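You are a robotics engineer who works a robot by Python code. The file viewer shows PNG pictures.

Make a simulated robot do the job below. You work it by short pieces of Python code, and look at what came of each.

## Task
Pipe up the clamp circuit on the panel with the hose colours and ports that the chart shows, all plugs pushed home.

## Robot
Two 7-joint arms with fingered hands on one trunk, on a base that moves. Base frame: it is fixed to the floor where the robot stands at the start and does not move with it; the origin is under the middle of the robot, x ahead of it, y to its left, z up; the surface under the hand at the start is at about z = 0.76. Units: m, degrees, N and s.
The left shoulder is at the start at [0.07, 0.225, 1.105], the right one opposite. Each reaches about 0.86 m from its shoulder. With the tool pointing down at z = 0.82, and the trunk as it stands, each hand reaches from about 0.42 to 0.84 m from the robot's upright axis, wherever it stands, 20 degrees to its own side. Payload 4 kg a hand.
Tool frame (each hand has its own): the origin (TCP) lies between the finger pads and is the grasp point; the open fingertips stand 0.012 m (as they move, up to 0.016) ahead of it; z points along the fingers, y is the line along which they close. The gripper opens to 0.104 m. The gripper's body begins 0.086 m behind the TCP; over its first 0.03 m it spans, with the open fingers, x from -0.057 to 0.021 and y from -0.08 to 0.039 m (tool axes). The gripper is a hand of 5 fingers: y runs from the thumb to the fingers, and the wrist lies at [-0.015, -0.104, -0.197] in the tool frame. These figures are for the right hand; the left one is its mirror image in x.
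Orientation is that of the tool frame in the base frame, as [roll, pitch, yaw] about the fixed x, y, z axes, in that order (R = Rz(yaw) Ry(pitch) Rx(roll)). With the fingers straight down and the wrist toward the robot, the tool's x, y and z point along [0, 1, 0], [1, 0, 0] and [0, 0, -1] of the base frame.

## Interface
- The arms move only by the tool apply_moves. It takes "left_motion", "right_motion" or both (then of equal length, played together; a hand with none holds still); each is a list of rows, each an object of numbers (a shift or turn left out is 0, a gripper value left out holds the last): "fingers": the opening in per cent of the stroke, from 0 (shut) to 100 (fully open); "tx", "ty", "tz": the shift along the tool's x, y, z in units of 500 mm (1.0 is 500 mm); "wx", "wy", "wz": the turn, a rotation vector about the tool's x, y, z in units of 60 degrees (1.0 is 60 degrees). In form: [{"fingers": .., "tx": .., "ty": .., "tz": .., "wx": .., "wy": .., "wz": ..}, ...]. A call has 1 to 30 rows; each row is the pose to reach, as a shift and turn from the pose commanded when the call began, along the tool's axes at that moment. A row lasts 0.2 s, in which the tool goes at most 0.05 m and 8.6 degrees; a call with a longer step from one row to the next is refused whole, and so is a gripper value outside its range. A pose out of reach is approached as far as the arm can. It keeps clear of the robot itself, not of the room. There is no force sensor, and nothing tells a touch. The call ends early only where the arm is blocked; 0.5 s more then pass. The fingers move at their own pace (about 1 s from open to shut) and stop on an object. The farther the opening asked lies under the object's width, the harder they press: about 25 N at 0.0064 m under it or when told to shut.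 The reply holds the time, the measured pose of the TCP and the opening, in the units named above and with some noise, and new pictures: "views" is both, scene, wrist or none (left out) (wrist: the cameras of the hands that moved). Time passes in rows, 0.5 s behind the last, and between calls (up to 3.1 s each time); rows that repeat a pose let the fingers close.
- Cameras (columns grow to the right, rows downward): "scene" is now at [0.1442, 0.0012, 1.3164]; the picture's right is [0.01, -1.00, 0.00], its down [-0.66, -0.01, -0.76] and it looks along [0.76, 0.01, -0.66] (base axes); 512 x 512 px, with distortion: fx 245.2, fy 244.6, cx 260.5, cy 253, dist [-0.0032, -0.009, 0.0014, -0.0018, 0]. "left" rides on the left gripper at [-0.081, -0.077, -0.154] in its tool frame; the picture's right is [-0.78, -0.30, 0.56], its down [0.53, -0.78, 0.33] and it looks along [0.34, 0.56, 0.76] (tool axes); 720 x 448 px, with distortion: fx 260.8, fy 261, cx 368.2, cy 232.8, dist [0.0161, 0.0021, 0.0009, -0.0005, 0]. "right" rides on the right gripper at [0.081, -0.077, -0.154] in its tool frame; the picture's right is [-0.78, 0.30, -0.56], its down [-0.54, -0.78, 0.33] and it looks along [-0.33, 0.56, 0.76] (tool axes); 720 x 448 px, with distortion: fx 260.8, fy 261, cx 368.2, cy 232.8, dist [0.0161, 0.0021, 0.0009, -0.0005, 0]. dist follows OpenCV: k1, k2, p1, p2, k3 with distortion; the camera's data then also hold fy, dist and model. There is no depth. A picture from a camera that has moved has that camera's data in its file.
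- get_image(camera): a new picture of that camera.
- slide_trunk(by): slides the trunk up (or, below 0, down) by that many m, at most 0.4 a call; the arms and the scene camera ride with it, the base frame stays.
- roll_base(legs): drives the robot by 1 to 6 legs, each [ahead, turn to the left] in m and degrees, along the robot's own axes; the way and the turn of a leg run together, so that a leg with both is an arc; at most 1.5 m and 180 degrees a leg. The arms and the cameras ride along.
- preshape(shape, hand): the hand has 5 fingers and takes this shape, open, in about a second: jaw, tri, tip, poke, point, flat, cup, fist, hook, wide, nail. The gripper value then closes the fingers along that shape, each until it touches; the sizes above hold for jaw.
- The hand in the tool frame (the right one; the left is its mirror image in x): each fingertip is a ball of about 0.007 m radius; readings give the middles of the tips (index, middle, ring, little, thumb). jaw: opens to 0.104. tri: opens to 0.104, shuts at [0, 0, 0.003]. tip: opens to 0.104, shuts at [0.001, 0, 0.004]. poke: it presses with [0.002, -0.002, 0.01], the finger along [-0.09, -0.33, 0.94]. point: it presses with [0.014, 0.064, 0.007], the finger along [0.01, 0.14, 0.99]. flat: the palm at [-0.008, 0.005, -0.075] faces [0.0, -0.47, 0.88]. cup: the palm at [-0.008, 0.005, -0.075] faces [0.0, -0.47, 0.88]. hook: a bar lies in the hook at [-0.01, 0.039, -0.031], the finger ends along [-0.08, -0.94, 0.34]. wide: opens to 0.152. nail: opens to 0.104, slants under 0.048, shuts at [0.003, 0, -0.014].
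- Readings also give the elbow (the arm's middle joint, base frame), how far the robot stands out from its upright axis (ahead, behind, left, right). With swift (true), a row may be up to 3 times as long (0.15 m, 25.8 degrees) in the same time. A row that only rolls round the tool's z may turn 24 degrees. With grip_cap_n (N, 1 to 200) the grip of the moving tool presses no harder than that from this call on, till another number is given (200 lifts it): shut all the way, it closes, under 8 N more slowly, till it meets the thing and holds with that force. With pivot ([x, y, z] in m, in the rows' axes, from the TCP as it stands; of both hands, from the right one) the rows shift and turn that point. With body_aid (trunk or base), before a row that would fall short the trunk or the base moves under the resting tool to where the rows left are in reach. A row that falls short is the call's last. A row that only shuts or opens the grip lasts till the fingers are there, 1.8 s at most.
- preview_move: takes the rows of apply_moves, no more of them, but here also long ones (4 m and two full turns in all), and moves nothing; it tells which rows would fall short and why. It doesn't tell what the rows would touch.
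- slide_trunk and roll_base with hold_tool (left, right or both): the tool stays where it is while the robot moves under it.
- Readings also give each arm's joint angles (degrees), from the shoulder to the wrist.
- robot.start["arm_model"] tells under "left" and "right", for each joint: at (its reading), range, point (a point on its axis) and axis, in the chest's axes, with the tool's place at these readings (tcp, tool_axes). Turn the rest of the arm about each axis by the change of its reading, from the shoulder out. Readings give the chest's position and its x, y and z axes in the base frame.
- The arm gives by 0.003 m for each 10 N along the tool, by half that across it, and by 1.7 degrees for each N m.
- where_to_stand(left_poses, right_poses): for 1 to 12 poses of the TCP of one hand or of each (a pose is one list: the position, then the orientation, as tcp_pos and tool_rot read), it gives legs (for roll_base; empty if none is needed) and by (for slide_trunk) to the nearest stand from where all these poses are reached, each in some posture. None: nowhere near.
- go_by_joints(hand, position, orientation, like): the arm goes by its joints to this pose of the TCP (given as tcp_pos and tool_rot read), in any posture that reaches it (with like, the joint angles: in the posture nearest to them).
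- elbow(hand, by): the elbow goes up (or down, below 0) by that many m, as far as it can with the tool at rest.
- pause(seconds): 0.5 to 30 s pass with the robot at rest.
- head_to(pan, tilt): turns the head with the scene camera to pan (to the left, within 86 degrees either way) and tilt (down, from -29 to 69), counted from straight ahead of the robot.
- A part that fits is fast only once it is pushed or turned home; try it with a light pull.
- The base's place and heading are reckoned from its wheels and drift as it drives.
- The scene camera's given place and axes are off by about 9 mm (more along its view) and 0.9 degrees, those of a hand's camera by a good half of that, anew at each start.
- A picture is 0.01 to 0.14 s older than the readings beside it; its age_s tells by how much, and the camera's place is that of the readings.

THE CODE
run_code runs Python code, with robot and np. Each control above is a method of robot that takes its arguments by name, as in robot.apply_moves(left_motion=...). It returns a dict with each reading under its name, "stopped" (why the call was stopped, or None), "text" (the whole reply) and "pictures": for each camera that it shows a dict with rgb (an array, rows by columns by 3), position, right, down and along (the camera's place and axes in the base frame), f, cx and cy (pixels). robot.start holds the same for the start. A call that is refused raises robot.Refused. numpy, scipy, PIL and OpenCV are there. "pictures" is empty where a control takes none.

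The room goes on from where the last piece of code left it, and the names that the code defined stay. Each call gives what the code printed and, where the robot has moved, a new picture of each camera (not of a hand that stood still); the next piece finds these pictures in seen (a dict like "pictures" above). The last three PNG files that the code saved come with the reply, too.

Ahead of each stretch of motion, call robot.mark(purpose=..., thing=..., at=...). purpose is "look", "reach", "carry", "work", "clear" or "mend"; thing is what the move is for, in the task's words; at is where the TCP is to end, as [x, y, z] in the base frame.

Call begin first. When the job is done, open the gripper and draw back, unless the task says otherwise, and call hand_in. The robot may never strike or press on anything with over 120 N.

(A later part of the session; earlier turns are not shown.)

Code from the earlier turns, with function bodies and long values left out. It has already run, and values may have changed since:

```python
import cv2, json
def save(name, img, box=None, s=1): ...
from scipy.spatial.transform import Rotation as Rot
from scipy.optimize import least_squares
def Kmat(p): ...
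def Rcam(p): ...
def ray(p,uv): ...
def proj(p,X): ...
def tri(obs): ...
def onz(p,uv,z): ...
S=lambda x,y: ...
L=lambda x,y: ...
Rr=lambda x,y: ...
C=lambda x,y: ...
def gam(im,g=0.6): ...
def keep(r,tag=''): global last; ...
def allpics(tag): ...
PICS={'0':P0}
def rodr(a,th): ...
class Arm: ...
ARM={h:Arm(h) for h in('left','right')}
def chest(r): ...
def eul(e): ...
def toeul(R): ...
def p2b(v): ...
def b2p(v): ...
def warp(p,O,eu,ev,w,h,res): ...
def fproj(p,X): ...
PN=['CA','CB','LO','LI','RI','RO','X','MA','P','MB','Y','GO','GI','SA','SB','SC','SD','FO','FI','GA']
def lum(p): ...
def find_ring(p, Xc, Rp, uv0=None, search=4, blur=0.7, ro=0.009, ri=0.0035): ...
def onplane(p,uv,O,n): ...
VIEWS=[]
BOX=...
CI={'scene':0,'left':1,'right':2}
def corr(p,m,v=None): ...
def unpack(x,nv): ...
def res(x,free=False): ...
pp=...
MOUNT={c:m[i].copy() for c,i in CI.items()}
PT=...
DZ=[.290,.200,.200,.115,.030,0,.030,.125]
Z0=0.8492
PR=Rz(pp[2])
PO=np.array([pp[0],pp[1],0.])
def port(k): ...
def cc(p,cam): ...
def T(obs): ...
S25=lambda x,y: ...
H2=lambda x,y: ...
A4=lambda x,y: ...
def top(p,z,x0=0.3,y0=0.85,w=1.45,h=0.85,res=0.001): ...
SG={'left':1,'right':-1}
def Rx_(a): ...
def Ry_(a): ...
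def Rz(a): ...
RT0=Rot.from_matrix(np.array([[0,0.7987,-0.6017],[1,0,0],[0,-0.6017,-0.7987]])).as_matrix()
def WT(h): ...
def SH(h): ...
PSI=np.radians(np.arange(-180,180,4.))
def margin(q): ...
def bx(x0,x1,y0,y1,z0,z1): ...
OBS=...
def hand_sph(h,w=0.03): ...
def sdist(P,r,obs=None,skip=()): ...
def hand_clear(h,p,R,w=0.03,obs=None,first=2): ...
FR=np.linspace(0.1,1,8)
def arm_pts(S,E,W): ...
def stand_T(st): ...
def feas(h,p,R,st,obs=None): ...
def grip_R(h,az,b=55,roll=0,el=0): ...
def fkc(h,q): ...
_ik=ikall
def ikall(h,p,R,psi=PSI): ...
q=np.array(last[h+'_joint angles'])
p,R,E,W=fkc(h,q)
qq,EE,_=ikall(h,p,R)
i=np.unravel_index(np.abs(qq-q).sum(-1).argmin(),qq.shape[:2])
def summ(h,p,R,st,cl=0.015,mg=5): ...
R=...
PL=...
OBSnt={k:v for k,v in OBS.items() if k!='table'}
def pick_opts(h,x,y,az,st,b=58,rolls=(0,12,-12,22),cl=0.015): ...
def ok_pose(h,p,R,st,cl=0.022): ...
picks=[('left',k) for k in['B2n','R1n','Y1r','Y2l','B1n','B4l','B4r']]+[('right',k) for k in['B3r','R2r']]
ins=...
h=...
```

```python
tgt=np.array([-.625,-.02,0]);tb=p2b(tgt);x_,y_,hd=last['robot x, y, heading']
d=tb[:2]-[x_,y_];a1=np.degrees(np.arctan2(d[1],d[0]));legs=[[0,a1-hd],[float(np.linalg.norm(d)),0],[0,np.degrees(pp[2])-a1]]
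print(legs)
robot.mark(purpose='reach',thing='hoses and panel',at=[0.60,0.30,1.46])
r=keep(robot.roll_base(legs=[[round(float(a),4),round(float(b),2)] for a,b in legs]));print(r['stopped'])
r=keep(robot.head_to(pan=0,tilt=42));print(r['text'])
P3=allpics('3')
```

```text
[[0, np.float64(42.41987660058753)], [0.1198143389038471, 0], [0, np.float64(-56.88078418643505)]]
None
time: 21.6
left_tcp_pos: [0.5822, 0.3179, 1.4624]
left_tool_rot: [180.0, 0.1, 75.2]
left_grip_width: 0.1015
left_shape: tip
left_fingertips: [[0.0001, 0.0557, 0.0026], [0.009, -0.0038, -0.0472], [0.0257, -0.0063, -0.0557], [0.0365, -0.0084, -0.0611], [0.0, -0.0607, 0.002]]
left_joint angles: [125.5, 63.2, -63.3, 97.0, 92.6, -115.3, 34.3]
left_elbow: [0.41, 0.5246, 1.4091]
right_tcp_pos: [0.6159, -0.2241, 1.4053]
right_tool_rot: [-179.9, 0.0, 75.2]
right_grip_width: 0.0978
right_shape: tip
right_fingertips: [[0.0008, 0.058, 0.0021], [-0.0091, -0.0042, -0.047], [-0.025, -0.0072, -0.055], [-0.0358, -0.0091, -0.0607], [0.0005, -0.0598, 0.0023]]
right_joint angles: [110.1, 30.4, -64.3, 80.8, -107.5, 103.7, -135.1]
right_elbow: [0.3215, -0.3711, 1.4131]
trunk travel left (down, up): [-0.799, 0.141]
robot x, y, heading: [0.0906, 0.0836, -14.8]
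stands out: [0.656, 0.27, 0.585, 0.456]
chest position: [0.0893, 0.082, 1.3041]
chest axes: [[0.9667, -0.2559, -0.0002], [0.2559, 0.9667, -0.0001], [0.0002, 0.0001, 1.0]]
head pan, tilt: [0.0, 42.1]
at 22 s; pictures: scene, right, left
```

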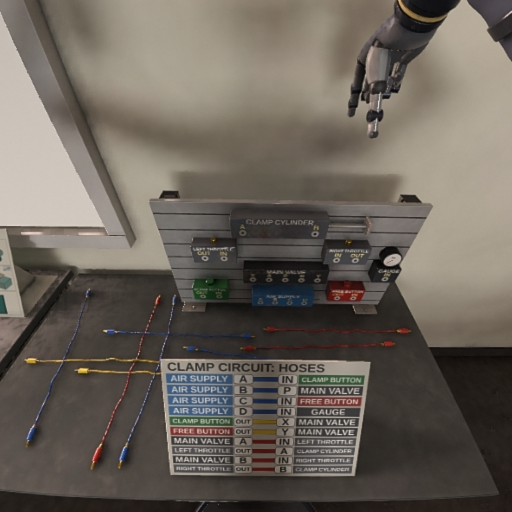

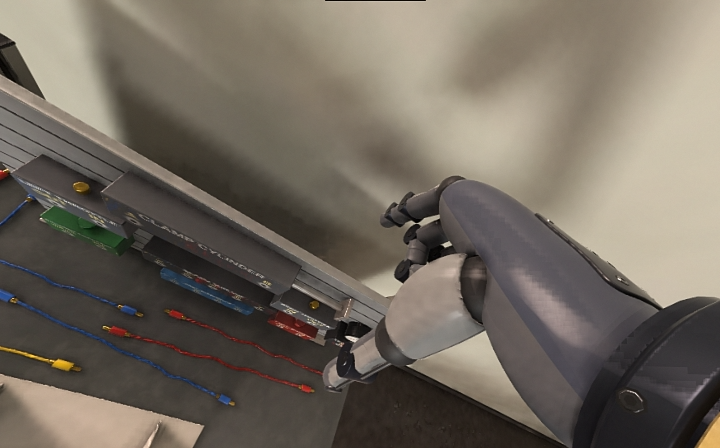

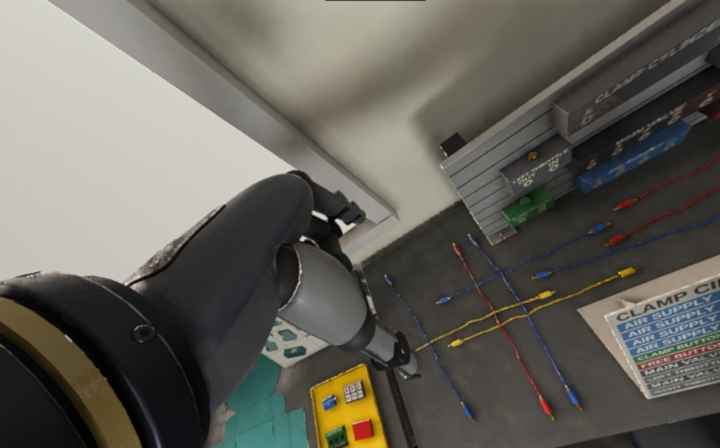

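```python
from scipy.spatial.transform import Slerp
from scipy.interpolate import CubicSpline, PchipInterpolator
from scipy.sparse import lil_matrix
for V in VIEWS: V['st']=0
STANDS={0:np.array([PO[0],PO[1],pp[2]]),1:np.array([PO[0],PO[1],pp[2]])};ST=1
def set_stand(i):
    global PR,PO,ST
    ST=i;s=STANDS[i];PR=Rz(s[2]);PO=np.array([s[0],s[1],0.])
def detect(q,search=4,thr=0.78,skip=()):
    det={}
    for k in PN:
        if k in skip: continue
        Xb=p2b(port(k));v=Xb-q['position']
        if v@q['along']<0.3*np.linalg.norm(v) or abs(v@PR[:,0])<0.12*np.linalg.norm(v): continue
        uv,s=find_ring(q,Xb,PR,search=search)
        if uv is not None and s>thr: det[k]=(uv,s)
    return det
def ba(views=None,show=True):
    global Z0
    views=views or VIEWS;sts=sorted({V['st'] for V in views});nv=len(views);ns=len(sts);n0=19+3*ns
    loc=[np.array([[0,PT[k],DZ[BOX[k]]] for k in V['det']]) for V in views];uvs=[np.array([d[0] for d in V['det'].values()]) for V in views]
    ws=[np.array([0.15 if d[1]>0.88 else 0.28 for d in V['det'].values()])[:,None] for V in views]
    def f(x):
        m=x[:18].reshape(3,6);v=x[n0:].reshape(nv,6)
        out=[(m[0]/np.array([.005,.005,.008,.009,.009,.009])),(m[1:]/np.array([.003,.003,.004,.005,.005,.005])).ravel()]
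        for i,V in enumerate(views):
            s=x[19+3*sts.index(V['st']):][:3];q=corr(V['p'],m[CI[V['cam']]],v[i])
            out+=[v[i]/np.array([.001]*3+[.0015]*3),((fproj(q,loc[i]@Rz(s[2]).T+[s[0],s[1],x[18]])-uvs[i])/ws[i]).ravel()]
        return np.concatenate(out)
    x0=np.r_[np.concatenate([MOUNT[c] for c in CI]),Z0,np.concatenate([STANDS[s] for s in sts]),np.concatenate([V.get('v',np.zeros(6)) for V in views])]
    n=len(f(x0));Sp=lil_matrix((n,len(x0)));Sp[:,:n0]=1;o=18
    for i in range(nv): k=6+2*len(loc[i]);Sp[o:o+k,n0+6*i:n0+6*i+6]=1;o+=k
    from scipy.optimize._numdiff import approx_derivative,group_columns
    g=group_columns(Sp.tocsr())
    s=least_squares(f,x0,jac=lambda x:approx_derivative(f,x,method='2-point',abs_step=1e-7,sparsity=(Sp.tocsr(),g)).toarray(),loss='cauchy',f_scale=2.5,x_scale=0.001)
    x=s.x;Z0=x[18]
    for c,i in CI.items(): MOUNT[c]=x[6*i:6*i+6].copy()
    for j,k in enumerate(sts): STANDS[k]=x[19+3*j:22+3*j].copy()
    for i,V in enumerate(views): V['v']=x[n0+6*i:n0+6*i+6].copy()
    set_stand(ST)
    if show:
        print('ba med %.2f out %d/%d Z0 %.4f'%(np.median(np.abs(s.fun)),(np.abs(s.fun)>4).sum(),n,Z0),'stand',STANDS[ST][:2],np.degrees(STANDS[ST][2]).round(2))
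        for c in CI: print(' ',c,(MOUNT[c][:3]*1000).round(1),np.degrees(MOUNT[c][3:]).round(2))
def addviews(P,tag,search=4,cams=('scene','left','right'),skip=()):
    for c in cams:
        det=detect(cc(P[c],c),search,skip=skip)
        print(tag,c,len(det),end='; ')
        if len(det)>=3: VIEWS.append(dict(tag=tag,cam=c,p=P[c],det=det,st=ST))
addviews(P3,'3',search=6);ba()
# ---- motion
def meas(h,r):
    c,Rc=chest(r);p,R,E,W=fkc(h,r[h+'_joint angles'])
    Rm=Rot.from_matrix([Rc@R,eul(r[h+'_tool_rot'])]).mean().as_matrix()
    return (Rc@p+c+np.array(r[h+'_tcp_pos']))/2,Rm
CMD={h:meas(h,last) for h in SG}
def cur(h): return b2p(CMD[h][0]),PR.T@CMD[h][1]
def stand(r=None):
    r=r or last;c,Rc=chest(r);p=b2p(c);M=PR.T@Rc;return (p[0],p[1],np.degrees(np.arctan2(M[1,0],M[0,0])),p[2])
def psi_of(h,q):
    p,R,E,W=fkc(h,q);w=W-SH(h);w/=np.linalg.norm(w);dn=np.array([0,0,-1.]);dn-=w*(dn@w);dn/=np.linalg.norm(dn);e=E-SH(h)
    return np.degrees(np.arctan2(e@(SG[h]*np.cross(w,dn)),e@dn))
def dense(h,wps,start=None,n=400):
    p0,R0=start or cur(h);Ps=np.array([p0]+[w[0] for w in wps],float);Rs=Rot.from_matrix(np.array([R0]+[w[1] for w in wps]))
    seg=np.maximum(np.maximum(np.linalg.norm(np.diff(Ps,axis=0),axis=1)/0.04,(Rs[:-1].inv()*Rs[1:]).magnitude()/np.radians(7)),1e-4)
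    s=np.r_[0,np.cumsum(seg)];u=np.linspace(0,s[-1],n)
    P=PchipInterpolator(s,Ps)(u);R=Slerp(s,Rs)(np.clip(u,0,s[-1]));return P,R
def sample(P,R,N=None,v=0.04,w=7.0,ease=True):
    ds=np.maximum(np.linalg.norm(np.diff(P,axis=0),axis=1)/v,(R[:-1].inv()*R[1:]).magnitude()/np.radians(w))+1e-9;s=np.r_[0,np.cumsum(ds)];Lr=s[-1]
    n=max(1,int(np.ceil(Lr+(2.0 if ease else 0)-1e-3)))
    if N: n=max(n,N)
    wt=np.ones(n)
    if ease and n>=4: wt[0]=wt[-1]=.35;wt[1]=wt[-2]=.7
    c=np.cumsum(wt)/wt.sum()*Lr;f=np.interp(c,s,np.arange(len(s)))
    return [(np.array([np.interp(x,np.arange(len(P)),P[:,j]) for j in range(3)]),Slerp(np.arange(len(P)),R)(min(x,len(P)-1)).as_matrix()) for x in f]
def torows(h,poses,g=None):
    p0,R0=cur(h);rows=[]
    for i,(p,R) in enumerate(poses):
        t=R0.T@(p-p0)/0.5;w=Rot.from_matrix(R0.T@R).as_rotvec()/np.radians(60)
        d=dict(tx=t[0],ty=t[1],tz=t[2],wx=w[0],wy=w[1],wz=w[2]);d={k:round(float(v),6) for k,v in d.items()}
        if g is not None and g[i] is not None: d['fingers']=round(float(g[i]),2)
        rows.append(d)
    return rows
def simulate(h,poses,q0=None,st=None,obs=None,w=0.03,verbose=True,every=1):
    st=st or stand();q=np.array(q0 if q0 is not None else last[h+'_joint angles'],float);out=[]
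    for i,(p,R) in enumerate(poses):
        f=feas(h,p,R,st,obs);hc=hand_clear(h,p,R,w,obs)
        if f is None:
            print(i,'out of reach');return None
        qq,m_,c,E=f;cost=(((qq-q)*[1,1,1,1,.5,1,.5])**2).sum(-1)+np.maximum(0,12-m_)**2*3
        j=np.unravel_index(cost.argmin(),cost.shape);step=np.abs(qq[j]-q).max();q=qq[j];out.append((q,m_[j],c[j[0]],hc[0],step))
        if verbose and (i%every==0 or i==len(poses)-1): print(i,p.round(3),'q',q.round(0),'psi %.0f mg %.0f arm %.0f hand %.0f %s step %.0f'%(np.degrees(PSI[j[0]]),m_[j],c[j[0]]*1000,hc[0]*1000,hc[1],step))
    return out
print(stand(),[cur(h)[0] for h in SG])
look=sample(*dense('right',[(np.array([.055,-.14,1.33]),grip_R('right',0,66,0))]))
simulate('right',look,w=0.1,every=2)
print(robot.preview_move(right_motion=torows('right',look))['text'])
```

```text
3 scene 17; 3 left 10; 3 right 16; ba med 0.21 out 2/428 Z0 0.8481 stand [ 0.6964 -0.0609] -14.74
  scene [ 0.8 -0.9 -0.5] [-0.71  0.26 -0.86]
  left [-3.9  2.   1.4] [-0.75  0.09 -0.49]
  right [2.3 1.1 5.5] [-0.29  0.15  0.39]
(np.float64(-0.6234271857618688), np.float64(-0.01629764107883521), np.float64(-0.08617174617057885), np.float64(1.3041)) [array([-0.2064,  0.3379,  1.4622]), array([-0.036 , -0.1782,  1.4063])]
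0 [-0.034 -0.177  1.404] q [ 110.   30.  -64.   81. -109.  104. -133.] psi 72 mg 11 arm 275 hand 150 wall step 2
2 [-0.023 -0.173  1.395] q [ 110.   29.  -68.   83. -112.  104. -121.] psi 76 mg 11 arm 272 hand 141 wall step 7
4 [-0.01  -0.167  1.384] q [ 113.   28.  -76.   83. -113.  103. -106.] psi 84 mg 12 arm 266 hand 133 wall step 7
6 [ 0.003 -0.162  1.374] q [ 116.   26.  -84.   81. -112.  103.  -91.] psi 92 mg 12 arm 258 hand 128 wall step 7
8 [ 0.016 -0.156  1.363] q [ 119.   22.  -92.   77. -110.  103.  -77.] psi 100 mg 12 arm 247 hand 126 wall step 7
10 [ 0.029 -0.151  1.352] q [ 121.   17. -100.   72. -106.  103.  -64.] psi 108 mg 12 arm 231 hand 126 wall step 6
12 [ 0.042 -0.146  1.341] q [ 121.   11. -103.   64. -104.  105.  -54.] psi 112 mg 10 arm 220 hand 121 wall step 6
14 [ 0.053 -0.141  1.332] q [ 121.    5. -111.   56.  -97.  104.  -45.] psi 120 mg 11 arm 205 hand 100 wall step 4
15 [ 0.055 -0.14   1.33 ] q [ 121.    4. -111.   53.  -97.  105.  -44.] psi 120 mg 10 arm 204 hand 96 wall step 2
every row is in reach
right fingertips at the last pose, as now bent (base frame): [[0.699, -0.268, 1.329], [0.688, -0.201, 1.37], [0.671, -0.194, 1.371], [0.66, -0.189, 1.372], [0.729, -0.154, 1.329]]
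at 24 s; pictures: scene
```

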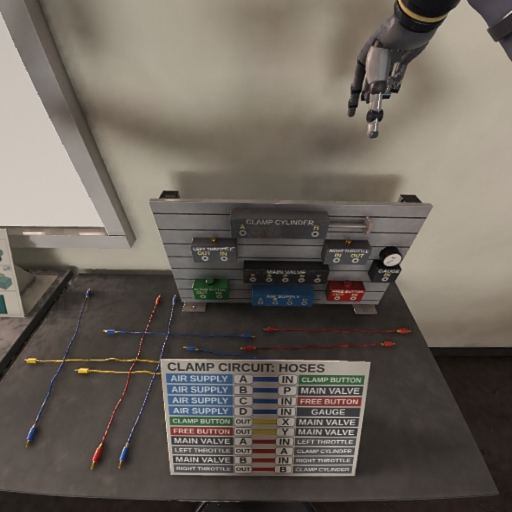

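```python
ERR={h:[] for h in SG}
def status(h,r=None,obs=None):
    r=r or last;st=stand(r);q=np.array(r[h+'_joint angles']);p,R,E,W=fkc(h,q);c,Rc=stand_T(st)
    Pc,rr=arm_pts(SH(h),E,W);d,who,n=sdist(Pc[0]@Rc.T+c,rr,obs);pm,Rm=meas(h,r);e=PR.T@(pm-CMD[h][0]);er=np.degrees(Rot.from_matrix(PR.T@Rm@CMD[h][1].T@PR).as_rotvec())
    print(h,'at',cur(h)[0].round(4),'err',(e*1000).round(1),er.round(1),'q',q.round(0),'psi %.0f arm %.0f %s w %.4f z %.3f t %.1f'%(psi_of(h,q),d.min()*1000,n[who[d.argmin()]],r[h+'_grip_width'],st[3],r['time']))
def go(left=None,right=None,gl=None,gr=None,quiet=False,check=True,**kw):
    D={h:(P,g) for h,P,g in(('left',left,gl),('right',right,gr)) if P is not None}
    n=max(len(P) for P,g in D.values())
    for h,(P,g) in list(D.items()):
        if g is not None and np.isscalar(g): g=[g]*len(P)
        g=None if g is None else list(g)+[g[-1]]*(n-len(g));D[h]=(list(P)+[P[-1]]*(n-len(P)),g)
    for a in range(0,n,30):
        args={h+'_motion':torows(h,P[a:a+30],None if g is None else g[a:a+30]) for h,(P,g) in D.items()}
        if check:
            pv=robot.preview_move(**args)
            if 'every row is in reach' not in pv['text']:
                print('PREVIEW:',pv['text']);return False
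        r=keep(robot.apply_moves(**args,**kw))
        bad=r['stopped'] is not None
        for h,(P,g) in D.items():
            p,R=P[min(a+30,n)-1];CMD[h]=(p2b(p),PR@R);pm,Rm=meas(h,r);ERR[h].append(pm-CMD[h][0])
            if np.linalg.norm(pm-CMD[h][0])>0.012: bad=True
        if bad:
            print('STOPPED/OFF',r['text'])
            for h in D: status(h)
            return False
    if not quiet:
        for h in D: status(h)
    return True
def mark(purpose,thing,p): robot.mark(purpose=purpose,thing=thing,at=[round(float(v),3) for v in p2b(p)])
def snap(tag,cams=('scene','left','right')):
    out={}
    for c in cams: out[c]=robot.get_image(camera=c)['pictures'][c]
    PICS[tag]=out;return out
def opening(w): return 100*w/0.104
tp=np.array([.06,-.14,1.31])
look=sample(*dense('right',[(tp,grip_R('right',0,66,12))]))
mark('look','fourth red hose behind the panel',tp)
go(right=look,gr=list(np.linspace(100,opening(.036),len(look))))
P4=snap('4')
save('a.png',gam(P4['right']['rgb'],0.6),None,2)
print(last['right_fingertips'])
```

```text
right at [ 0.06 -0.14  1.31] err [-0.5 -1.1  1.6] [-0.2 -0.2 -0. ] q [ 114.   11.  -95.   57. -104.  106.  -40.] psi 102 arm 208 wall w 0.0334 z 1.304 t 27.5
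[[-0.0003, 0.0227, 0.004], [-0.0089, -0.0041, -0.0475], [-0.0253, -0.0078, -0.0556], [-0.0361, -0.0076, -0.062], [0.0, -0.023, 0.0021]]
at 27 s; pictures: scene, right, a.png
```

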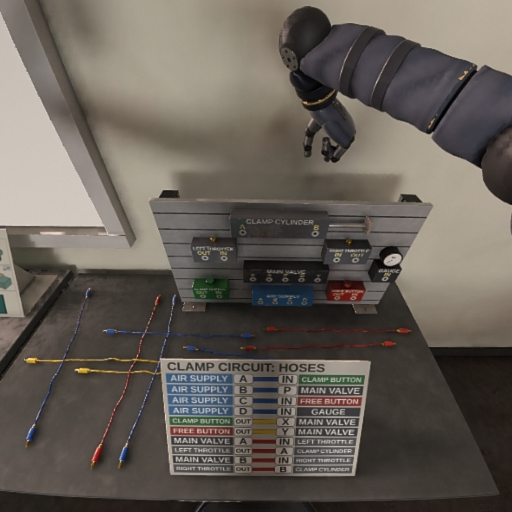

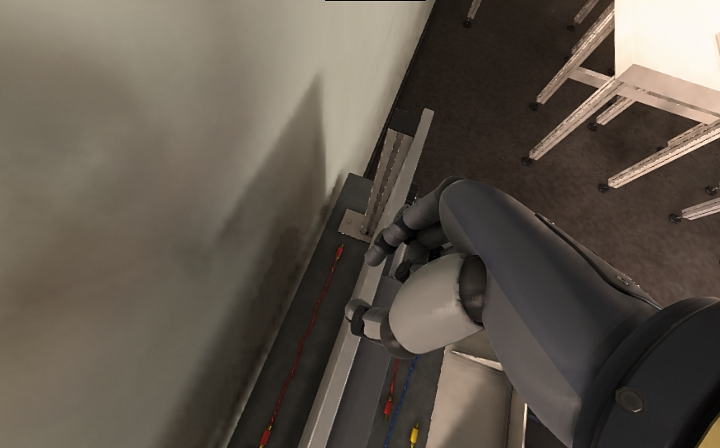

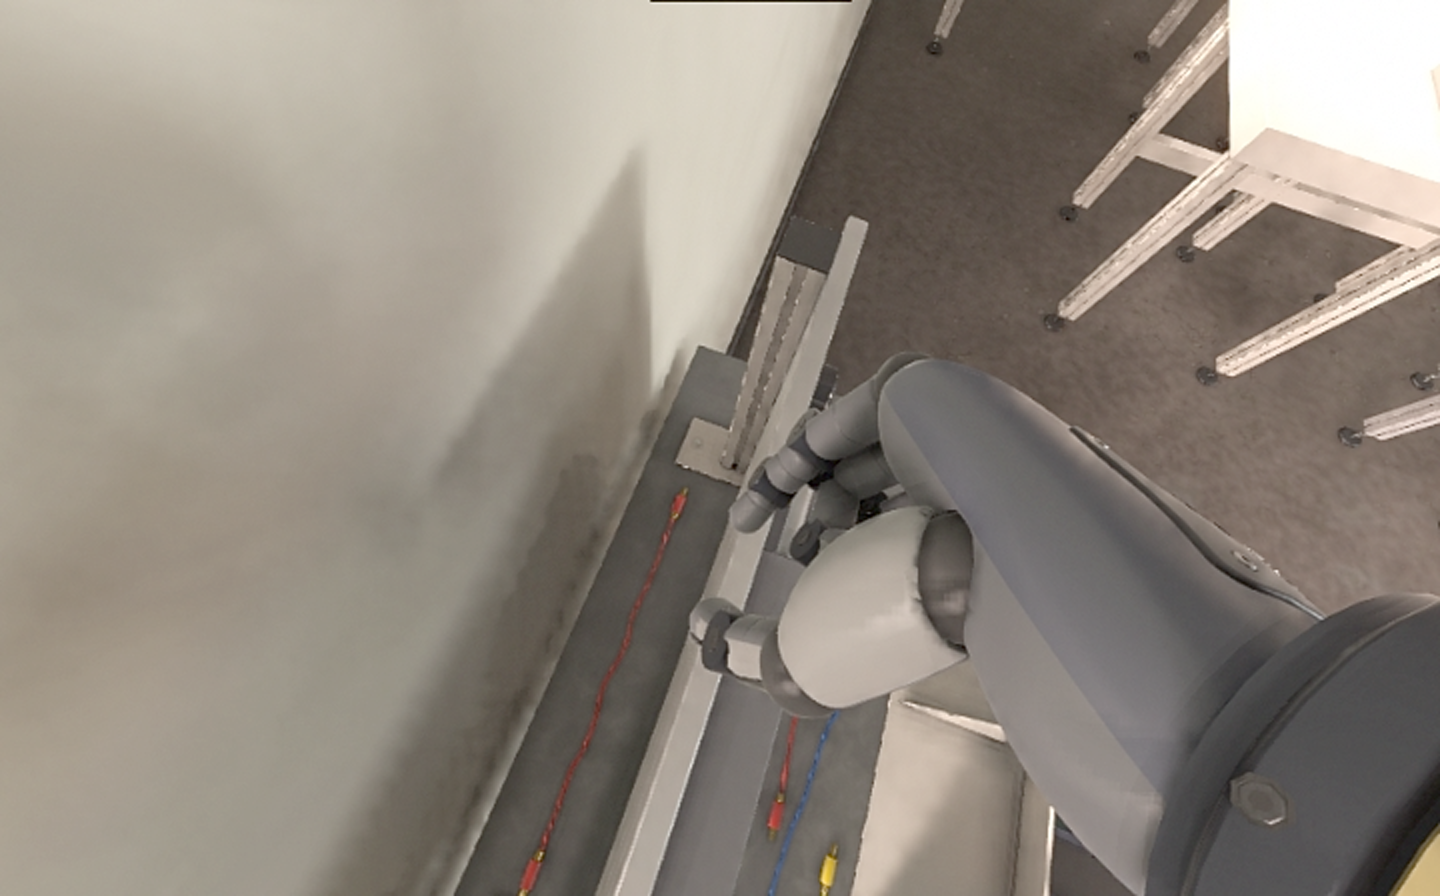

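```python
q=cc(P4['right'],'right');print(b2p(q['position']))
for n,uv,z in[('plug r',H2(679,507),.769),('plug l',H2(533,873),.769),('table corner',H2(697,346),.76),('table back',H2(455,890),.76),('foot',H2(677,463),.765),('foot',H2(694,418),.765),('panel top back',H2(596,893),1.203),('panel top front',H2(643,893),1.203),('panel corner b',H2(849,215),1.203),('panel corner f',H2(868,221),1.203),('post',H2(792,216),1.203),('post',H2(775,255),1.203),('post',H2(828,272),1.203),('wall floor',H2(868,5),0),('wall floor',H2(738,350),0)]:
    print(n,b2p(onz(q,uv,z)))
save('a.png',gam(top(q,.769,x0=.35,y0=.3,w=1.0,h=.45,res=.0007),0.55))
save('b.png',gam(P4['right']['rgb'],0.6),(200,280,330,448),6)
save('c.png',gam(P3['scene']['rgb'],0.7),(0,150,256,330),5)
```

```text
[ 0.0682 -0.103   1.4901]
plug r [ 0.1288 -0.3     0.769 ]
plug l [0.1274 0.1428 0.769 ]
table corner [ 0.1999 -0.5664  0.76  ]
table back [0.1995 0.1817 0.76  ]
foot [ 0.156  -0.3628  0.765 ]
foot [ 0.1585 -0.441   0.765 ]
panel top back [ 0.063  -0.0062  1.203 ]
panel top front [ 0.0435 -0.0118  1.203 ]
panel corner b [ 0.0555 -0.4368  1.203 ]
panel corner f [ 0.0407 -0.4377  1.203 ]
post [ 0.0947 -0.4167  1.203 ]
post [ 0.0955 -0.3771  1.203 ]
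post [ 0.0563 -0.379   1.203 ]
wall floor [ 0.2444 -3.1325  0.    ]
wall floor [ 0.2056 -1.089   0.    ]
at 27 s; pictures: a.png, b.png, c.png
```

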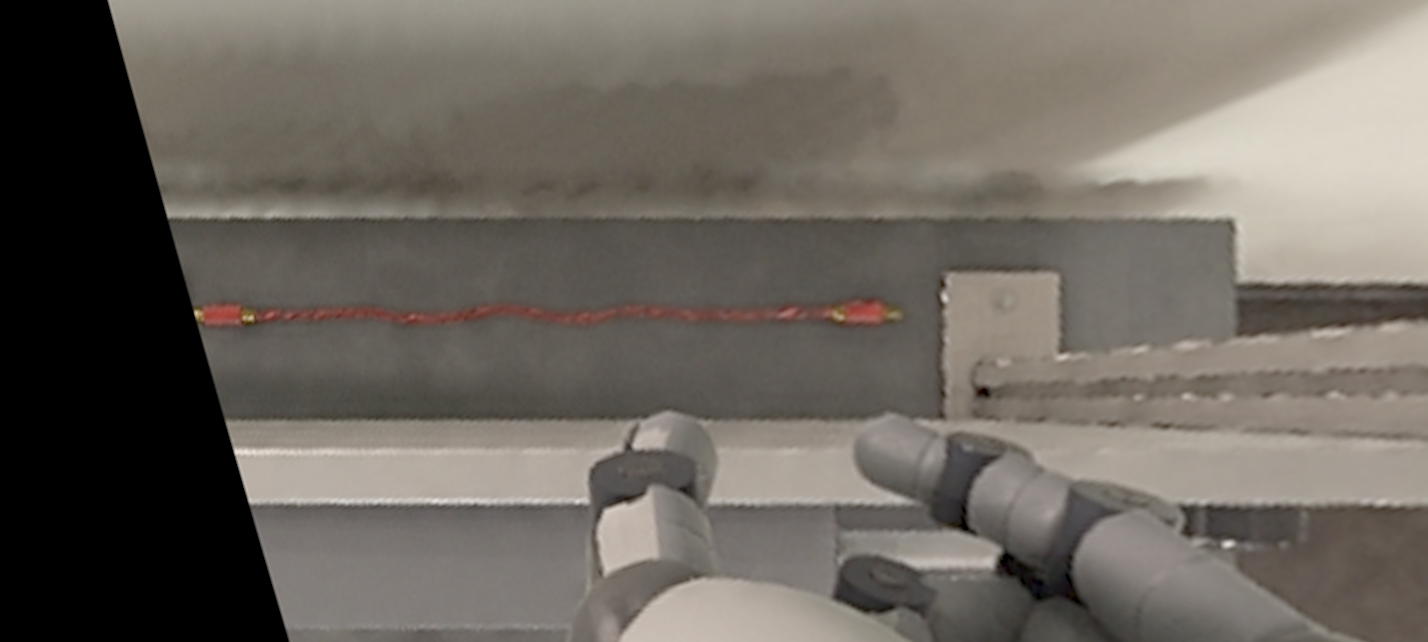

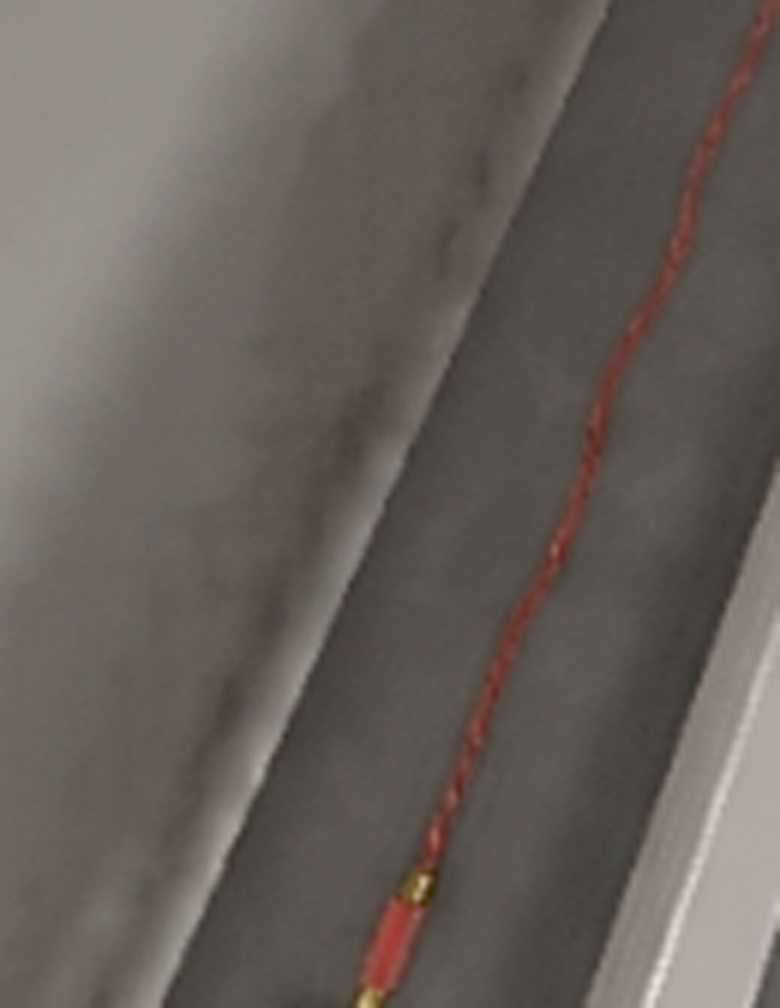

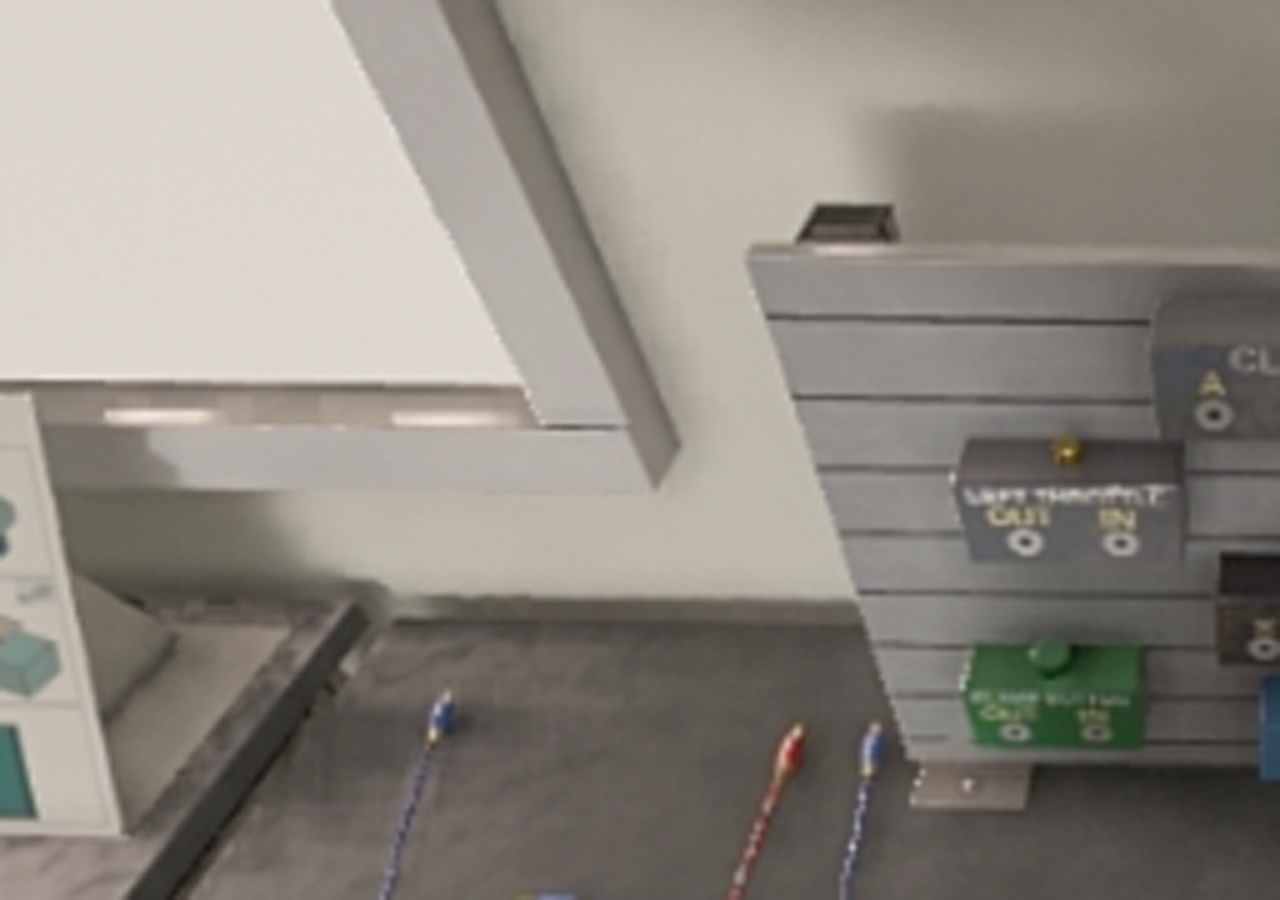

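```python
OBS['wall']=bx(.215,.4,-3,3,0,3);OBS['sill']=bx(.16,.3,.44,3,.87,3);OBS['panel']=bx(.042,.06,-.443,.254,.76,1.205)
OBS['post1']=bx(.056,.097,.186,.23,.76,1.205);OBS['post2']=bx(.056,.097,-.419,-.375,.76,1.205);OBS['foot1']=bx(.0,.158,.172,.254,.76,.768);OBS['foot2']=bx(.0,.158,-.443,-.362,.76,.768)
OBSnt={k:v for k,v in OBS.items() if k!='table'}
def hang_R(h,vaz,b=58,u=(0,0,-1.)):
    """plug along u (hanging); v (from the plug toward the hand's back) at azimuth vaz"""
    u=np.array(u,float);u/=np.linalg.norm(u);v=np.array([np.cos(np.radians(vaz)),np.sin(np.radians(vaz)),0]);v-=u*(v@u);v/=np.linalg.norm(v)
    return np.c_[u,np.cross(v,u),v]@grip_R(h,0,b,0)
def tab(name,h,p,R,st,psis=(30,60,90)):
    f=feas(h,np.array(p,float),R,st)
    if f is None: print(name,'unreachable');return
    q,m_,c,E=f;o=[]
    for ps in psis:
        i=np.argmin(np.abs(np.degrees(PSI)-ps));o.append('%s c%.0f'%(q[i,1,[0,1,2,4,5,6]].round(0).astype(int),c[i]*1000))
    print('%-10s e%3.0f h%3.0f'%(name,q[0,0,3],hand_clear(h,np.array(p,float),R,.03,OBSnt)[0]*1000),' | '.join(o))
s0=stand()
for z in(1.30,1.20):
    st=(*s0[:3],z);print('left',z)
    for k in['B1n','B2n','B4l','B4r','Y1r','Y2l']: tab(k,'left',[*PL[k][:2],.771],grip_R('left',PL[k][2],55,5),st)
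    for k in['GI','SA','SD']: tab(k,'left',port(k)-[.045,0,0],grip_R('left',0,55,25),st)
    for va in(-90,-135,180,135,90): tab('hang%d'%va,'left',[-.2,0,1.1],hang_R('left',va),st)
    tab('hold','left',[-.2,0.0,1.54],grip_R('left',0,55,25,45),st)
st=s0;print('right')
tab('B3r','right',[*PL['B3r'][:2],.771],grip_R('right',-95,55,8),st)
for k in['SA','FI','GA','P']: tab(k,'right',port(k)-[.045,0,0],grip_R('right',0,55,25),st)
for va in(90,135,180,-135,-90): tab('hang%d'%va,'right',[-.2,-0.05,1.1],hang_R('right',va),st)
```

```text
left 1.3
B1n unreachable
B2n        e 83 h 65 [  -4   18   10 -131  118   97] c123 | [  -3   39  -15 -104   99  108] c144 | [ 10  54 -46 -84  80 109] c150
B4l unreachable
B4r        e 73 h 33 [  17   13  -33 -144   38 -149] c-14 | [  32   25  -64 -143   26 -120] c10 | [  49   28  -95 -158   18  -80] c19
Y1r        e 88 h 51 [  -5   18    4 -124   54  175] c115 | [  -2   39  -22 -113   34 -170] c131 | [  15   54  -55 -108   15 -153] c137
Y2l        e 47 h137 [ 28  20  -9 170 106   6] c110 | [  33   31  -41 -158  104   19] c144 | [  44   37  -73 -130   98   28] c151
GI         e 93 h 41 [ 23  13 -39 175  91 -36] c-25 | [  42   26  -68 -164   89  -12] c7 | [  64   28  -98 -147   80    7] c46
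SA         e 73 h 42 [ 32  -2 -53 172  89 -21] c-44 | [  48    6  -80 -163   88   -2] c-8 | [  65    5 -105 -142   80   13] c35
SD         e 37 h 42 [ 43 -26 -59 173  80 -11] c-9 | [  53  -23  -86 -159   79    0] c10 | [  62  -24 -109 -134   74    7] c26
hang-90    e 98 h 60 [ 38 -15 -64 126 136 177] c40 | [  61   -8  -81  175  149 -148] c65 | [  81   -8  -98 -137  141 -112] c155
hang-135   e130 h 78 [ 29   1 -67 144 111 161] c49 | [  56    8  -85  170  123 -168] c58 | [  81    7 -102 -163  121 -137] c85
hang180    e144 h 81 [  16   20  -41 -166   76  130] c86 | [  44   38  -68 -169   69  162] c102 | [  77   41 -100 -174   65 -169] c109
hang135    e126 h 60 [  20   23  -19 -100   80   78] c94 | [ 38  46 -45 -87  51  79] c139 | [ 74  56 -88 -69  26  71] c157
hang90     e 93 h 77 [ 40  16 -25 -74 112  47] c63 | [ 56  33 -55 -54  90  36] c120 | [ 79  39 -89 -33  76  21] c119
hold       e112 h394 [ 85 -38 -22 119 131 -85] c50 | [ 99 -15 -35 162 149 -53] c55 | [ 114    1  -50 -145  146   -8] c54
left 1.2
B1n        e 44 h131 [  20   42   25 -141  128   73] c138 | [  17   53   -2 -107  118   81] c142 | [ 23  63 -34 -81 107  82] c146
B2n        e101 h 65 [  -5   21   14 -120  131  113] c98 | [ -6  45  -7 -96 107 121] c136 | [  7  65 -37 -78  85 120] c145
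B4l unreachable
B4r        e 91 h 33 [  18   16  -30 -148   55 -139] c0 | [  35   32  -61 -144   41 -113] c30 | [  58   36  -94 -149   29  -83] c37
Y1r        e106 h 51 [  -6   21    7 -128   67 -171] c98 | [  -4   45  -15 -119   45 -154] c134 | [  15   64  -49 -119   25 -134] c140
Y2l        e 70 h137 [ 24  24  -6 168 124  -2] c122 | [  32   40  -37 -154  121   20] c139 | [  49   49  -73 -125  111   34] c146
GI         e103 h 41 [ 30  12 -36 178 107 -40] c-40 | [  50   28  -64 -156  102  -14] c-5 | [  74   32  -95 -138   89    5] c35
SA         e 86 h 42 [ 36  -1 -50 175 104 -27] c-48 | [  55    8  -76 -157  101   -4] c-39 | [  74    9 -100 -135   90   12] c24
SD         e 56 h 42 [ 46 -23 -57 175  98 -16] c-49 | [  60  -17  -80 -155   95   -1] c-31 | [  73  -17 -101 -131   87   10] c19
hang-90    e100 h 60 [ 47 -22 -56 117 139 159] c-10 | [  69  -12  -72  169  155 -164] c16 | [  90   -8  -87 -134  148 -120] c119
hang-135   e132 h 78 [ 40 -11 -58 145 124 146] c-22 | [  65    2  -71 -180  133 -177] c-2 | [  90    7  -86 -149  126 -144] c85
hang180    e147 h 81 [  36   11  -36 -155   99  135] c29 | [  59   32  -56 -148   84  163] c95 | [  90   41  -85 -148   69 -173] c109
hang135    e128 h 60 [ 37  22 -18 -94  86  94] c62 | [ 54  46 -44 -81  56  93] c127 | [ 90  57 -86 -61  32  80] c152
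hang90     e 95 h 77 [ 51  15 -24 -64 111  60] c42 | [ 67  33 -53 -46  91  46] c115 | [ 90  40 -87 -26  79  29] c118
hold       e 93 h394 [106 -39  -6 123 128 -84] c72 | [113 -18 -26 164 143 -57] c85 | [ 124   -1  -44 -151  140  -24] c87
right
B3r        e 44 h 17 [  35    3  -37 -168  115   41] c-41 | [  44   10  -68 -134  109   53] c-34 | [  54   11  -96 -106  100   58] c1
SA         e 75 h 42 [ 31   0 -52 172  89 -22] c-42 | [  48    8  -80 -163   87   -2] c-8 | [  64    7 -105 -143   79   13] c34
FI         e 96 h 42 [  13   22  -13 -178   80  -58] c27 | [  25   42  -42 -162   76  -33] c54 | [  51   52  -81 -151   67  -13] c65
GA         e103 h 42 [  17   27   -2 -170   91  -68] c105 | [  24   50  -28 -152   83  -44] c147 | [  55   65  -72 -139   70  -25] c160
P          e 98 h 41 [ 32   8 -42 176 105 -35] c8 | [  51   21  -69 -157  101  -10] c49 | [  73   24  -97 -138   89    9] c112
hang90     e100 h 60 [ 37 -13 -63 126 136 176] c40 | [  60   -6  -81  175  149 -148] c65 | [  81   -6  -98 -137  141 -111] c155
hang135    e132 h 78 [ 28   4 -66 144 110 161] c52 | [  55   11  -85  170  122 -168] c50 | [  80   10 -102 -164  121 -138] c84
hang180    e145 h 81 [  14   22  -38 -164   74  128] c89 | [  41   41  -65 -168   66  160] c105 | [  76   45 -100 -175   62 -170] c112
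hang-135   e126 h 58 [ 19  24 -16 -98  82  75] c83 | [ 35  48 -43 -85  52  76] c132 | [ 72  59 -87 -65  28  66] c153
hang-90    e 93 h 58 [ 39  17 -24 -73 113  46] c46 | [ 55  34 -54 -54  92  35] c83 | [ 78  41 -88 -34  78  20] c83
at 27 s; pictures: none, as the robot has not moved
```

```python
def draw_sph(img,q,c,r,s,col=(255,60,60)):
    v=c-q['position'];d=np.linalg.norm(v);v=v/d;a=np.cross(v,[0,0,1.]);a/=np.linalg.norm(a);b=np.cross(v,a);t=np.linspace(0,2*np.pi,40)
    uv=fproj(q,c+r*(np.outer(np.cos(t),a)+np.outer(np.sin(t),b)));cv2.polylines(img,[((uv+.5)*s).astype(np.int32)],True,col,1,cv2.LINE_AA)
q=cc(P4['scene'],'scene');s=4;img=cv2.resize(gam(q['rgb'],.6),None,fx=s,fy=s,interpolation=cv2.INTER_CUBIC)
h='right';c,Rc=chest(last);p,R,E,W=fkc(h,last[h+'_joint angles']);Pc,rr=arm_pts(SH(h),E,W)
for x,r_ in zip(Pc[0],rr): draw_sph(img,q,Rc@x+c,r_,s)
for x in hand_sph(h,.033): draw_sph(img,q,CMD[h][1]@x[:3]+CMD[h][0],x[3],s,(60,255,60))
save('a.png',img[0:220*s,240*s:])
```

```text
at 27 s; pictures: a.png
```

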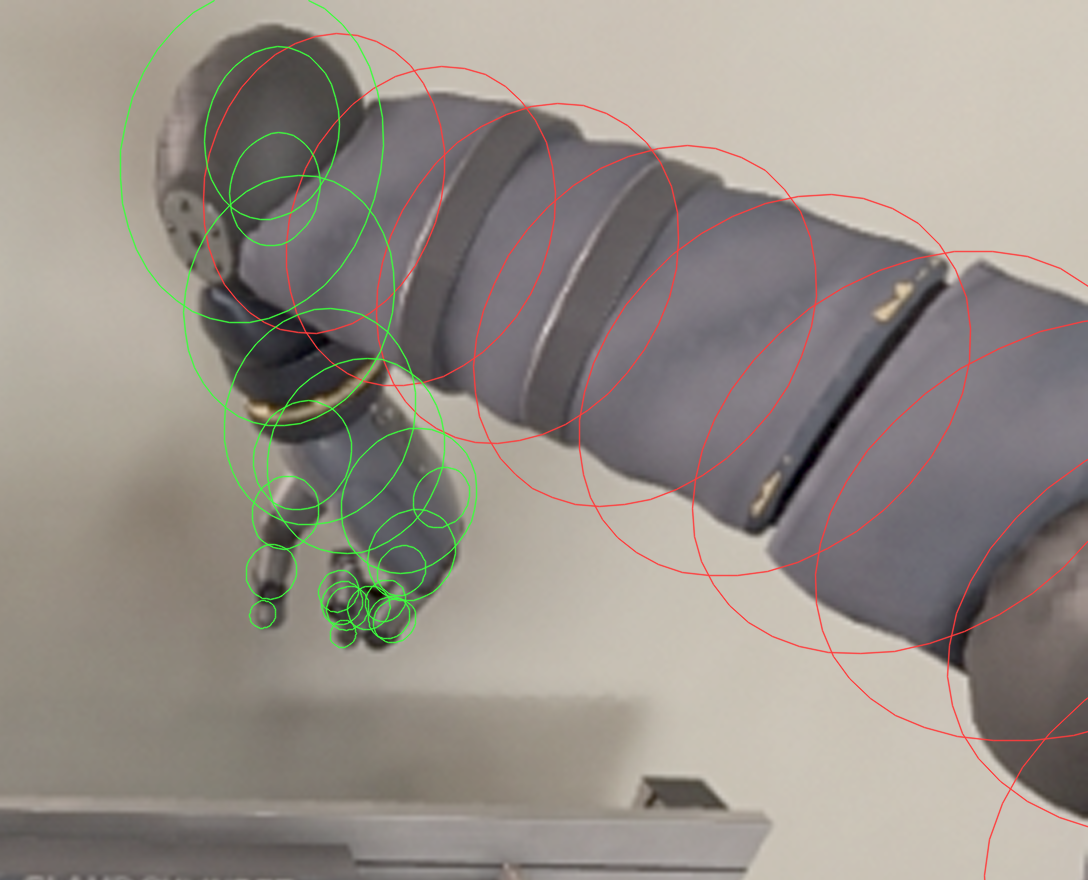

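```python
def arm_pts(S,E,W):
    E=np.atleast_2d(E)
    P=np.concatenate([W+FR[None,:,None]*(E-W)[:,None,:],S+np.array([.3,.55,.8])[None,:,None]*(E-S)[:,None,:]],1)
    return P,np.r_[0.036+0.009*FR,[.052]*3]
def q_for(h,p,R,psi,st=None,br=1):
    st=st or stand();c,Rc=stand_T(st);s=ikall(h,(np.array(p)-c)@Rc,Rc.T@R,np.radians([psi]));return None if s is None else s[0][0,br]
def fkp(h,q,st=None):
    c,Rc=stand_T(st or stand());p,R,E,W=fkc(h,q);return Rc@p+c,Rc@R,Rc@E+c,Rc@W+c
q0=np.array(last['left_joint angles'])
for tp,ps in[([-.382,.2945,.86],75),([-.36,.36,1.0],80),([-.33,.42,1.15],100)]:
    R=grip_R('left',180,56,0);q1=q_for('left',tp,R,ps);print(tp,q1.round(0));p0=fkp('left',q0)[0]
    for f in np.linspace(0,1,9):
        p,R_,E,W=fkp('left',q0+f*(q1-q0));d=np.array(tp)-p0;d/=np.linalg.norm(d);v=p-p0
        print('  ',p.round(2),'off %.2f hand %.0f'%(np.linalg.norm(v-d*(v@d)),hand_clear('left',p,R_)[0]*1000),end='')
    print()
```

```text
[-0.382, 0.2945, 0.86] [ -4.  54. -19.  97. -84.  94. 115.]
   [-0.21  0.34  1.46] off 0.00 hand 337   [-0.07  0.34  1.46] off 0.13 hand 219   [0.03 0.34 1.47] off 0.23 hand 141   [0.07 0.33 1.46] off 0.27 hand 119   [0.07 0.28 1.4 ] off 0.29 hand 139   [0.03 0.21 1.28] off 0.30 hand 60   [-0.06  0.18  1.12] off 0.27 hand 71   [-0.21  0.21  0.96] off 0.17 hand 46   [-0.38  0.29  0.86] off 0.00 hand 72
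[-0.36, 0.36, 1.0] [ -4.  70.  -5. 102. -67. 104. 119.]
   [-0.21  0.34  1.46] off 0.00 hand 337   [-0.08  0.34  1.47] off 0.12 hand 227   [0.01 0.36 1.49] off 0.19 hand 154   [0.03 0.35 1.51] off 0.22 hand 138   [0.02 0.32 1.47] off 0.21 hand 162   [-0.02  0.26  1.38] off 0.22 hand 167   [-0.1   0.23  1.23] off 0.21 hand 135   [-0.22  0.26  1.08] off 0.14 hand 109   [-0.36  0.36  1.  ] off 0.00 hand 149
[-0.33, 0.42, 1.15] [ 156.   82. -163.   93.  -41.  107.  111.]
   [-0.21  0.34  1.46] off 0.00 hand 337   [-0.1   0.36  1.5 ] off 0.09 hand 242   [-0.03  0.39  1.56] off 0.15 hand 182   [-0.01  0.38  1.6 ] off 0.17 hand 169   [-0.01  0.34  1.58] off 0.15 hand 191   [-0.03  0.3   1.49] off 0.15 hand 218   [-0.1   0.29  1.35] off 0.16 hand 208   [-0.2   0.34  1.22] off 0.11 hand 214   [-0.33  0.42  1.15] off 0.00 hand 246
at 27 s; pictures: none, as the robot has not moved
```

```python
res_=[]
for tp in([-.36,.40,1.0],[-.36,.45,1.0],[-.34,.45,1.05],[-.30,.45,1.05],[-.30,.40,1.05],[-.30,.5,1.0]):
  for az in(180,160,140):
    for el in(0,20):
      for ps in(50,65,80):
        R=grip_R('left',az,56,0,el);q1=q_for('left',tp,R,ps)
        if q1 is None or margin(q1)<8: continue
        p0=fkp('left',q0)[0];d=np.array(tp)-p0;d/=np.linalg.norm(d);off=0;hc=9;zl=9
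        for f in np.linspace(0,1,15):
            p,R_,E,W=fkp('left',q0+f*(q1-q0));v=p-p0;off=max(off,np.linalg.norm(v-d*(v@d)));hc=min(hc,hand_clear('left',p,R_,.1,first=0)[0]);zl=min(zl,p[2])
        res_.append((round(off,3),round(hc,3),tp,az,el,ps,q1.round(0)))
res_.sort(key=lambda a:a[0])
for a in res_[:12]: print(a)
```

```text
at 27 s; pictures: none, as the robot has not moved
```

```python
res_=[]
for tp in([-.36,.40,.95],[-.36,.45,1.0],[-.30,.45,1.0],[-.30,.40,1.05],[-.28,.5,.97]):
  for az in(180,160,135):
    for roll in(0,-20,-40):
      for ps in(65,80,92):
        R=grip_R('left',az,56,roll,0);q1=q_for('left',tp,R,ps)
        if q1 is None or margin(q1)<8: continue
        p0=fkp('left',q0)[0];d=np.array(tp)-p0;d/=np.linalg.norm(d);off=0;hc=9;zl=9
        for f in np.linspace(0,1,15):
            p,R_,E,W=fkp('left',q0+f*(q1-q0));v=p-p0;off=max(off,np.linalg.norm(v-d*(v@d)));hc=min(hc,hand_clear('left',p,R_,.1,first=0)[0]);zl=min(zl,p[2])
        res_.append((round(float(off),3),round(float(hc),3),tp,az,roll,ps,q1.round(0)))
res_.sort(key=lambda a:a[0])
for a in res_[:14]: print(a)
```

```text
(0.236, 0.097, [-0.3, 0.4, 1.05], 180, 0, 92, array([ 51.,  78., -61.,  88., -54., 104., 111.]))
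(0.25, 0.087, [-0.36, 0.4, 0.95], 180, 0, 80, array([ -3.,  66.,  -7.,  91., -73., 107., 108.]))
(0.261, 0.082, [-0.36, 0.45, 1.0], 180, 0, 92, array([ -2.,  78., -11.,  87., -63., 107., 102.]))
(0.268, 0.07, [-0.36, 0.4, 0.95], 180, 0, 92, array([  3.,  74., -22.,  91., -66.,  98., 105.]))
(0.27, 0.061, [-0.36, 0.4, 0.95], 160, 0, 92, array([ 23.,  72., -43.,  93., -72., 105.,  97.]))
at 27 s; pictures: none, as the robot has not moved
```

```python
rng=np.random.default_rng(0);res_=[]
qh=q_for('left',[-.382,.2945,.85],grip_R('left',180,56,0),75)
for _ in range(1500):
    q1=np.array([rng.uniform(-5,30),rng.uniform(40,70),rng.uniform(-40,0),rng.uniform(90,125),rng.uniform(-90,-50),rng.uniform(35,70),rng.uniform(90,130)])
    tp=fkp('left',q1)[0];p0=fkp('left',q0)[0];d=tp-p0;d/=np.linalg.norm(d);off=0;hc=9;Ln=0;pl=p0
    for f in np.linspace(0,1,9):
        p,R_,E,W=fkp('left',q0+f*(q1-q0));v=p-p0;off=max(off,np.linalg.norm(v-d*(v@d)));hc=min(hc,hand_clear('left',p,R_,.1,first=0)[0]);Ln+=np.linalg.norm(p-pl);pl=p
    Ln+=np.linalg.norm(tp-[-.382,.2945,.85])
    if off<0.17 and hc>0.13: res_.append((round(Ln,3),round(float(off),3),round(float(hc),3),tp.round(2),q1.round(0)))
res_.sort(key=lambda a:a[0])
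for a in res_[:6]: print(a)
q1=res_[0][-1];tp,R1,_,_=fkp('left',q1)
hov=(np.array([-.382,.2945,.85]),grip_R('left',180,56,0))
ps=sample(*dense('left',[hov],start=(tp,R1)));simulate('left',ps,q0=q1,every=2);
```

```text
Traceback (most recent call last):
  File "code28", line 13, in <module>
    q1=res_[0][-1];tp,R1,_,_=fkp('left',q1)
       ~~~~^^^
IndexError: list index out of range
at 27 s; pictures: none, as the robot has not moved
```

```python
res_=[]
for _ in range(2500):
    q1=np.array([rng.uniform(-10,70),rng.uniform(50,85),rng.uniform(-70,0),rng.uniform(90,135),rng.uniform(-90,-30),rng.uniform(25,80),rng.uniform(70,130)])
    tp=fkp('left',q1)[0];p0=fkp('left',q0)[0];d=tp-p0;d/=np.linalg.norm(d);off=0;hc=9;Ln=0;pl=p0
    for f in np.linspace(0,1,9):
        p,R_,E,W=fkp('left',q0+f*(q1-q0));v=p-p0;off=max(off,np.linalg.norm(v-d*(v@d)));hc=min(hc,hand_clear('left',p,R_,.1,first=0)[0]);Ln+=np.linalg.norm(p-pl);pl=p
    Ln+=np.linalg.norm(tp-[-.382,.2945,.85])
    res_.append((round(float(Ln),3),round(float(off),3),round(float(hc),3),tp.round(2),q1.round(0)))
for lim in(0.14,0.17,0.19):
    for a in sorted([a for a in res_ if a[1]<lim and a[2]>.11],key=lambda a:a[0])[:3]: print(a)
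```

```text
(1.271, 0.089, 0.158, array([-0.05,  0.35,  1.58]), array([ 56.,  54.,  -4.,  92., -37.,  26.,  94.]))
(1.306, 0.105, 0.183, array([-0.12,  0.37,  1.55]), array([ 54.,  79.,  -5.,  94., -35.,  48.,  78.]))
(1.309, 0.067, 0.187, array([-0.11,  0.41,  1.61]), array([ 61.,  82., -13.,  96., -34.,  26.,  74.]))
(1.11, 0.165, 0.161, array([-0.27,  0.22,  1.23]), array([ 30.,  83., -17., 117., -31.,  72., 121.]))
(1.153, 0.149, 0.184, array([-0.24,  0.2 ,  1.27]), array([ 26.,  85.,  -2., 126., -43.,  63., 100.]))
(1.247, 0.153, 0.19, array([-0.21,  0.25,  1.32]), array([ 42.,  85.,  -6., 121., -55.,  67., 127.]))
(1.066, 0.189, 0.155, array([-0.16,  0.18,  1.31]), array([ 24.,  85., -11., 125., -32.,  27., 104.]))
(1.072, 0.188, 0.153, array([-0.16,  0.17,  1.24]), array([ 14.,  82.,  -6., 133., -62.,  26.,  90.]))
(1.085, 0.185, 0.133, array([-0.27,  0.14,  1.2 ]), array([ 26.,  81., -21., 129., -37.,  51., 120.]))
at 27 s; pictures: none, as the robot has not moved
```

```python
q1=np.array([28.,78,-25,113,-42,80,118]);tp,R1,E1,W1=fkp('left',q1);print(tp,E1,W1)
p0=fkp('left',q0)[0];d=(tp-p0)/np.linalg.norm(tp-p0)
print([(round(float(np.linalg.norm((p-p0)-d*((p-p0)@d))),3),round(float(hand_clear('left',p,R_,.1,first=0)[0]),3)) for p,R_,_,_ in(fkp('left',q0+f*(q1-q0)) for f in np.linspace(0,1,9))])
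hov=(np.array([-.382,.2945,.85]),grip_R('left',180,56,0))
ps=sample(*dense('left',[hov],start=(tp,R1)));simulate('left',ps,q0=q1,every=3)
mark('reach','blue hose plug',hov[0])
try:
    r=keep(robot.go_by_joints(hand='left',position=[float(v) for v in p2b(tp)],orientation=[float(v) for v in toeul(PR@R1)],like=[float(v) for v in q1]))
    print(r['stopped']);CMD['left']=(p2b(tp),PR@R1);status('left')
except robot.Refused as e: print('refused',e)
```

```text
[-0.277   0.2373  1.1403] [-0.5018  0.5284  1.2442] [-0.2205  0.4018  1.2808]
[(0.0, 0.311), (0.104, 0.214), (0.168, 0.156), (0.191, 0.147), (0.19, 0.191), (0.184, 0.235), (0.167, 0.19), (0.109, 0.202), (0.0, 0.123)]
0 [-0.282  0.24   1.128] q [ 25.  78. -24. 113. -43.  80. 118.] psi 80 mg 35 arm 301 hand 120 chart step 3
3 [-0.317  0.259  1.031] q [ 25.  80. -41. 112. -50.  76. 111.] psi 92 mg 39 arm 251 hand 61 chart step 8
6 [-0.355  0.28   0.923] q [ 11.  71. -38. 104. -65.  79. 112.] psi 92 mg 36 arm 207 hand 66 chart step 5
9 [-0.382  0.294  0.85 ] q [  9.  64. -42.  95. -74.  81. 111.] psi 92 mg 34 arm 196 hand 71 chart step 2
None
left at [-0.277   0.2373  1.1403] err [1.  0.3 0. ] [ 0.2 -0.2  0.1] q [ 29.  79. -26. 113. -42.  80. 118.] psi 80 arm 302 panel w 0.1015 z 1.302 t 32.8
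at 33 s; pictures: scene, right, left
```

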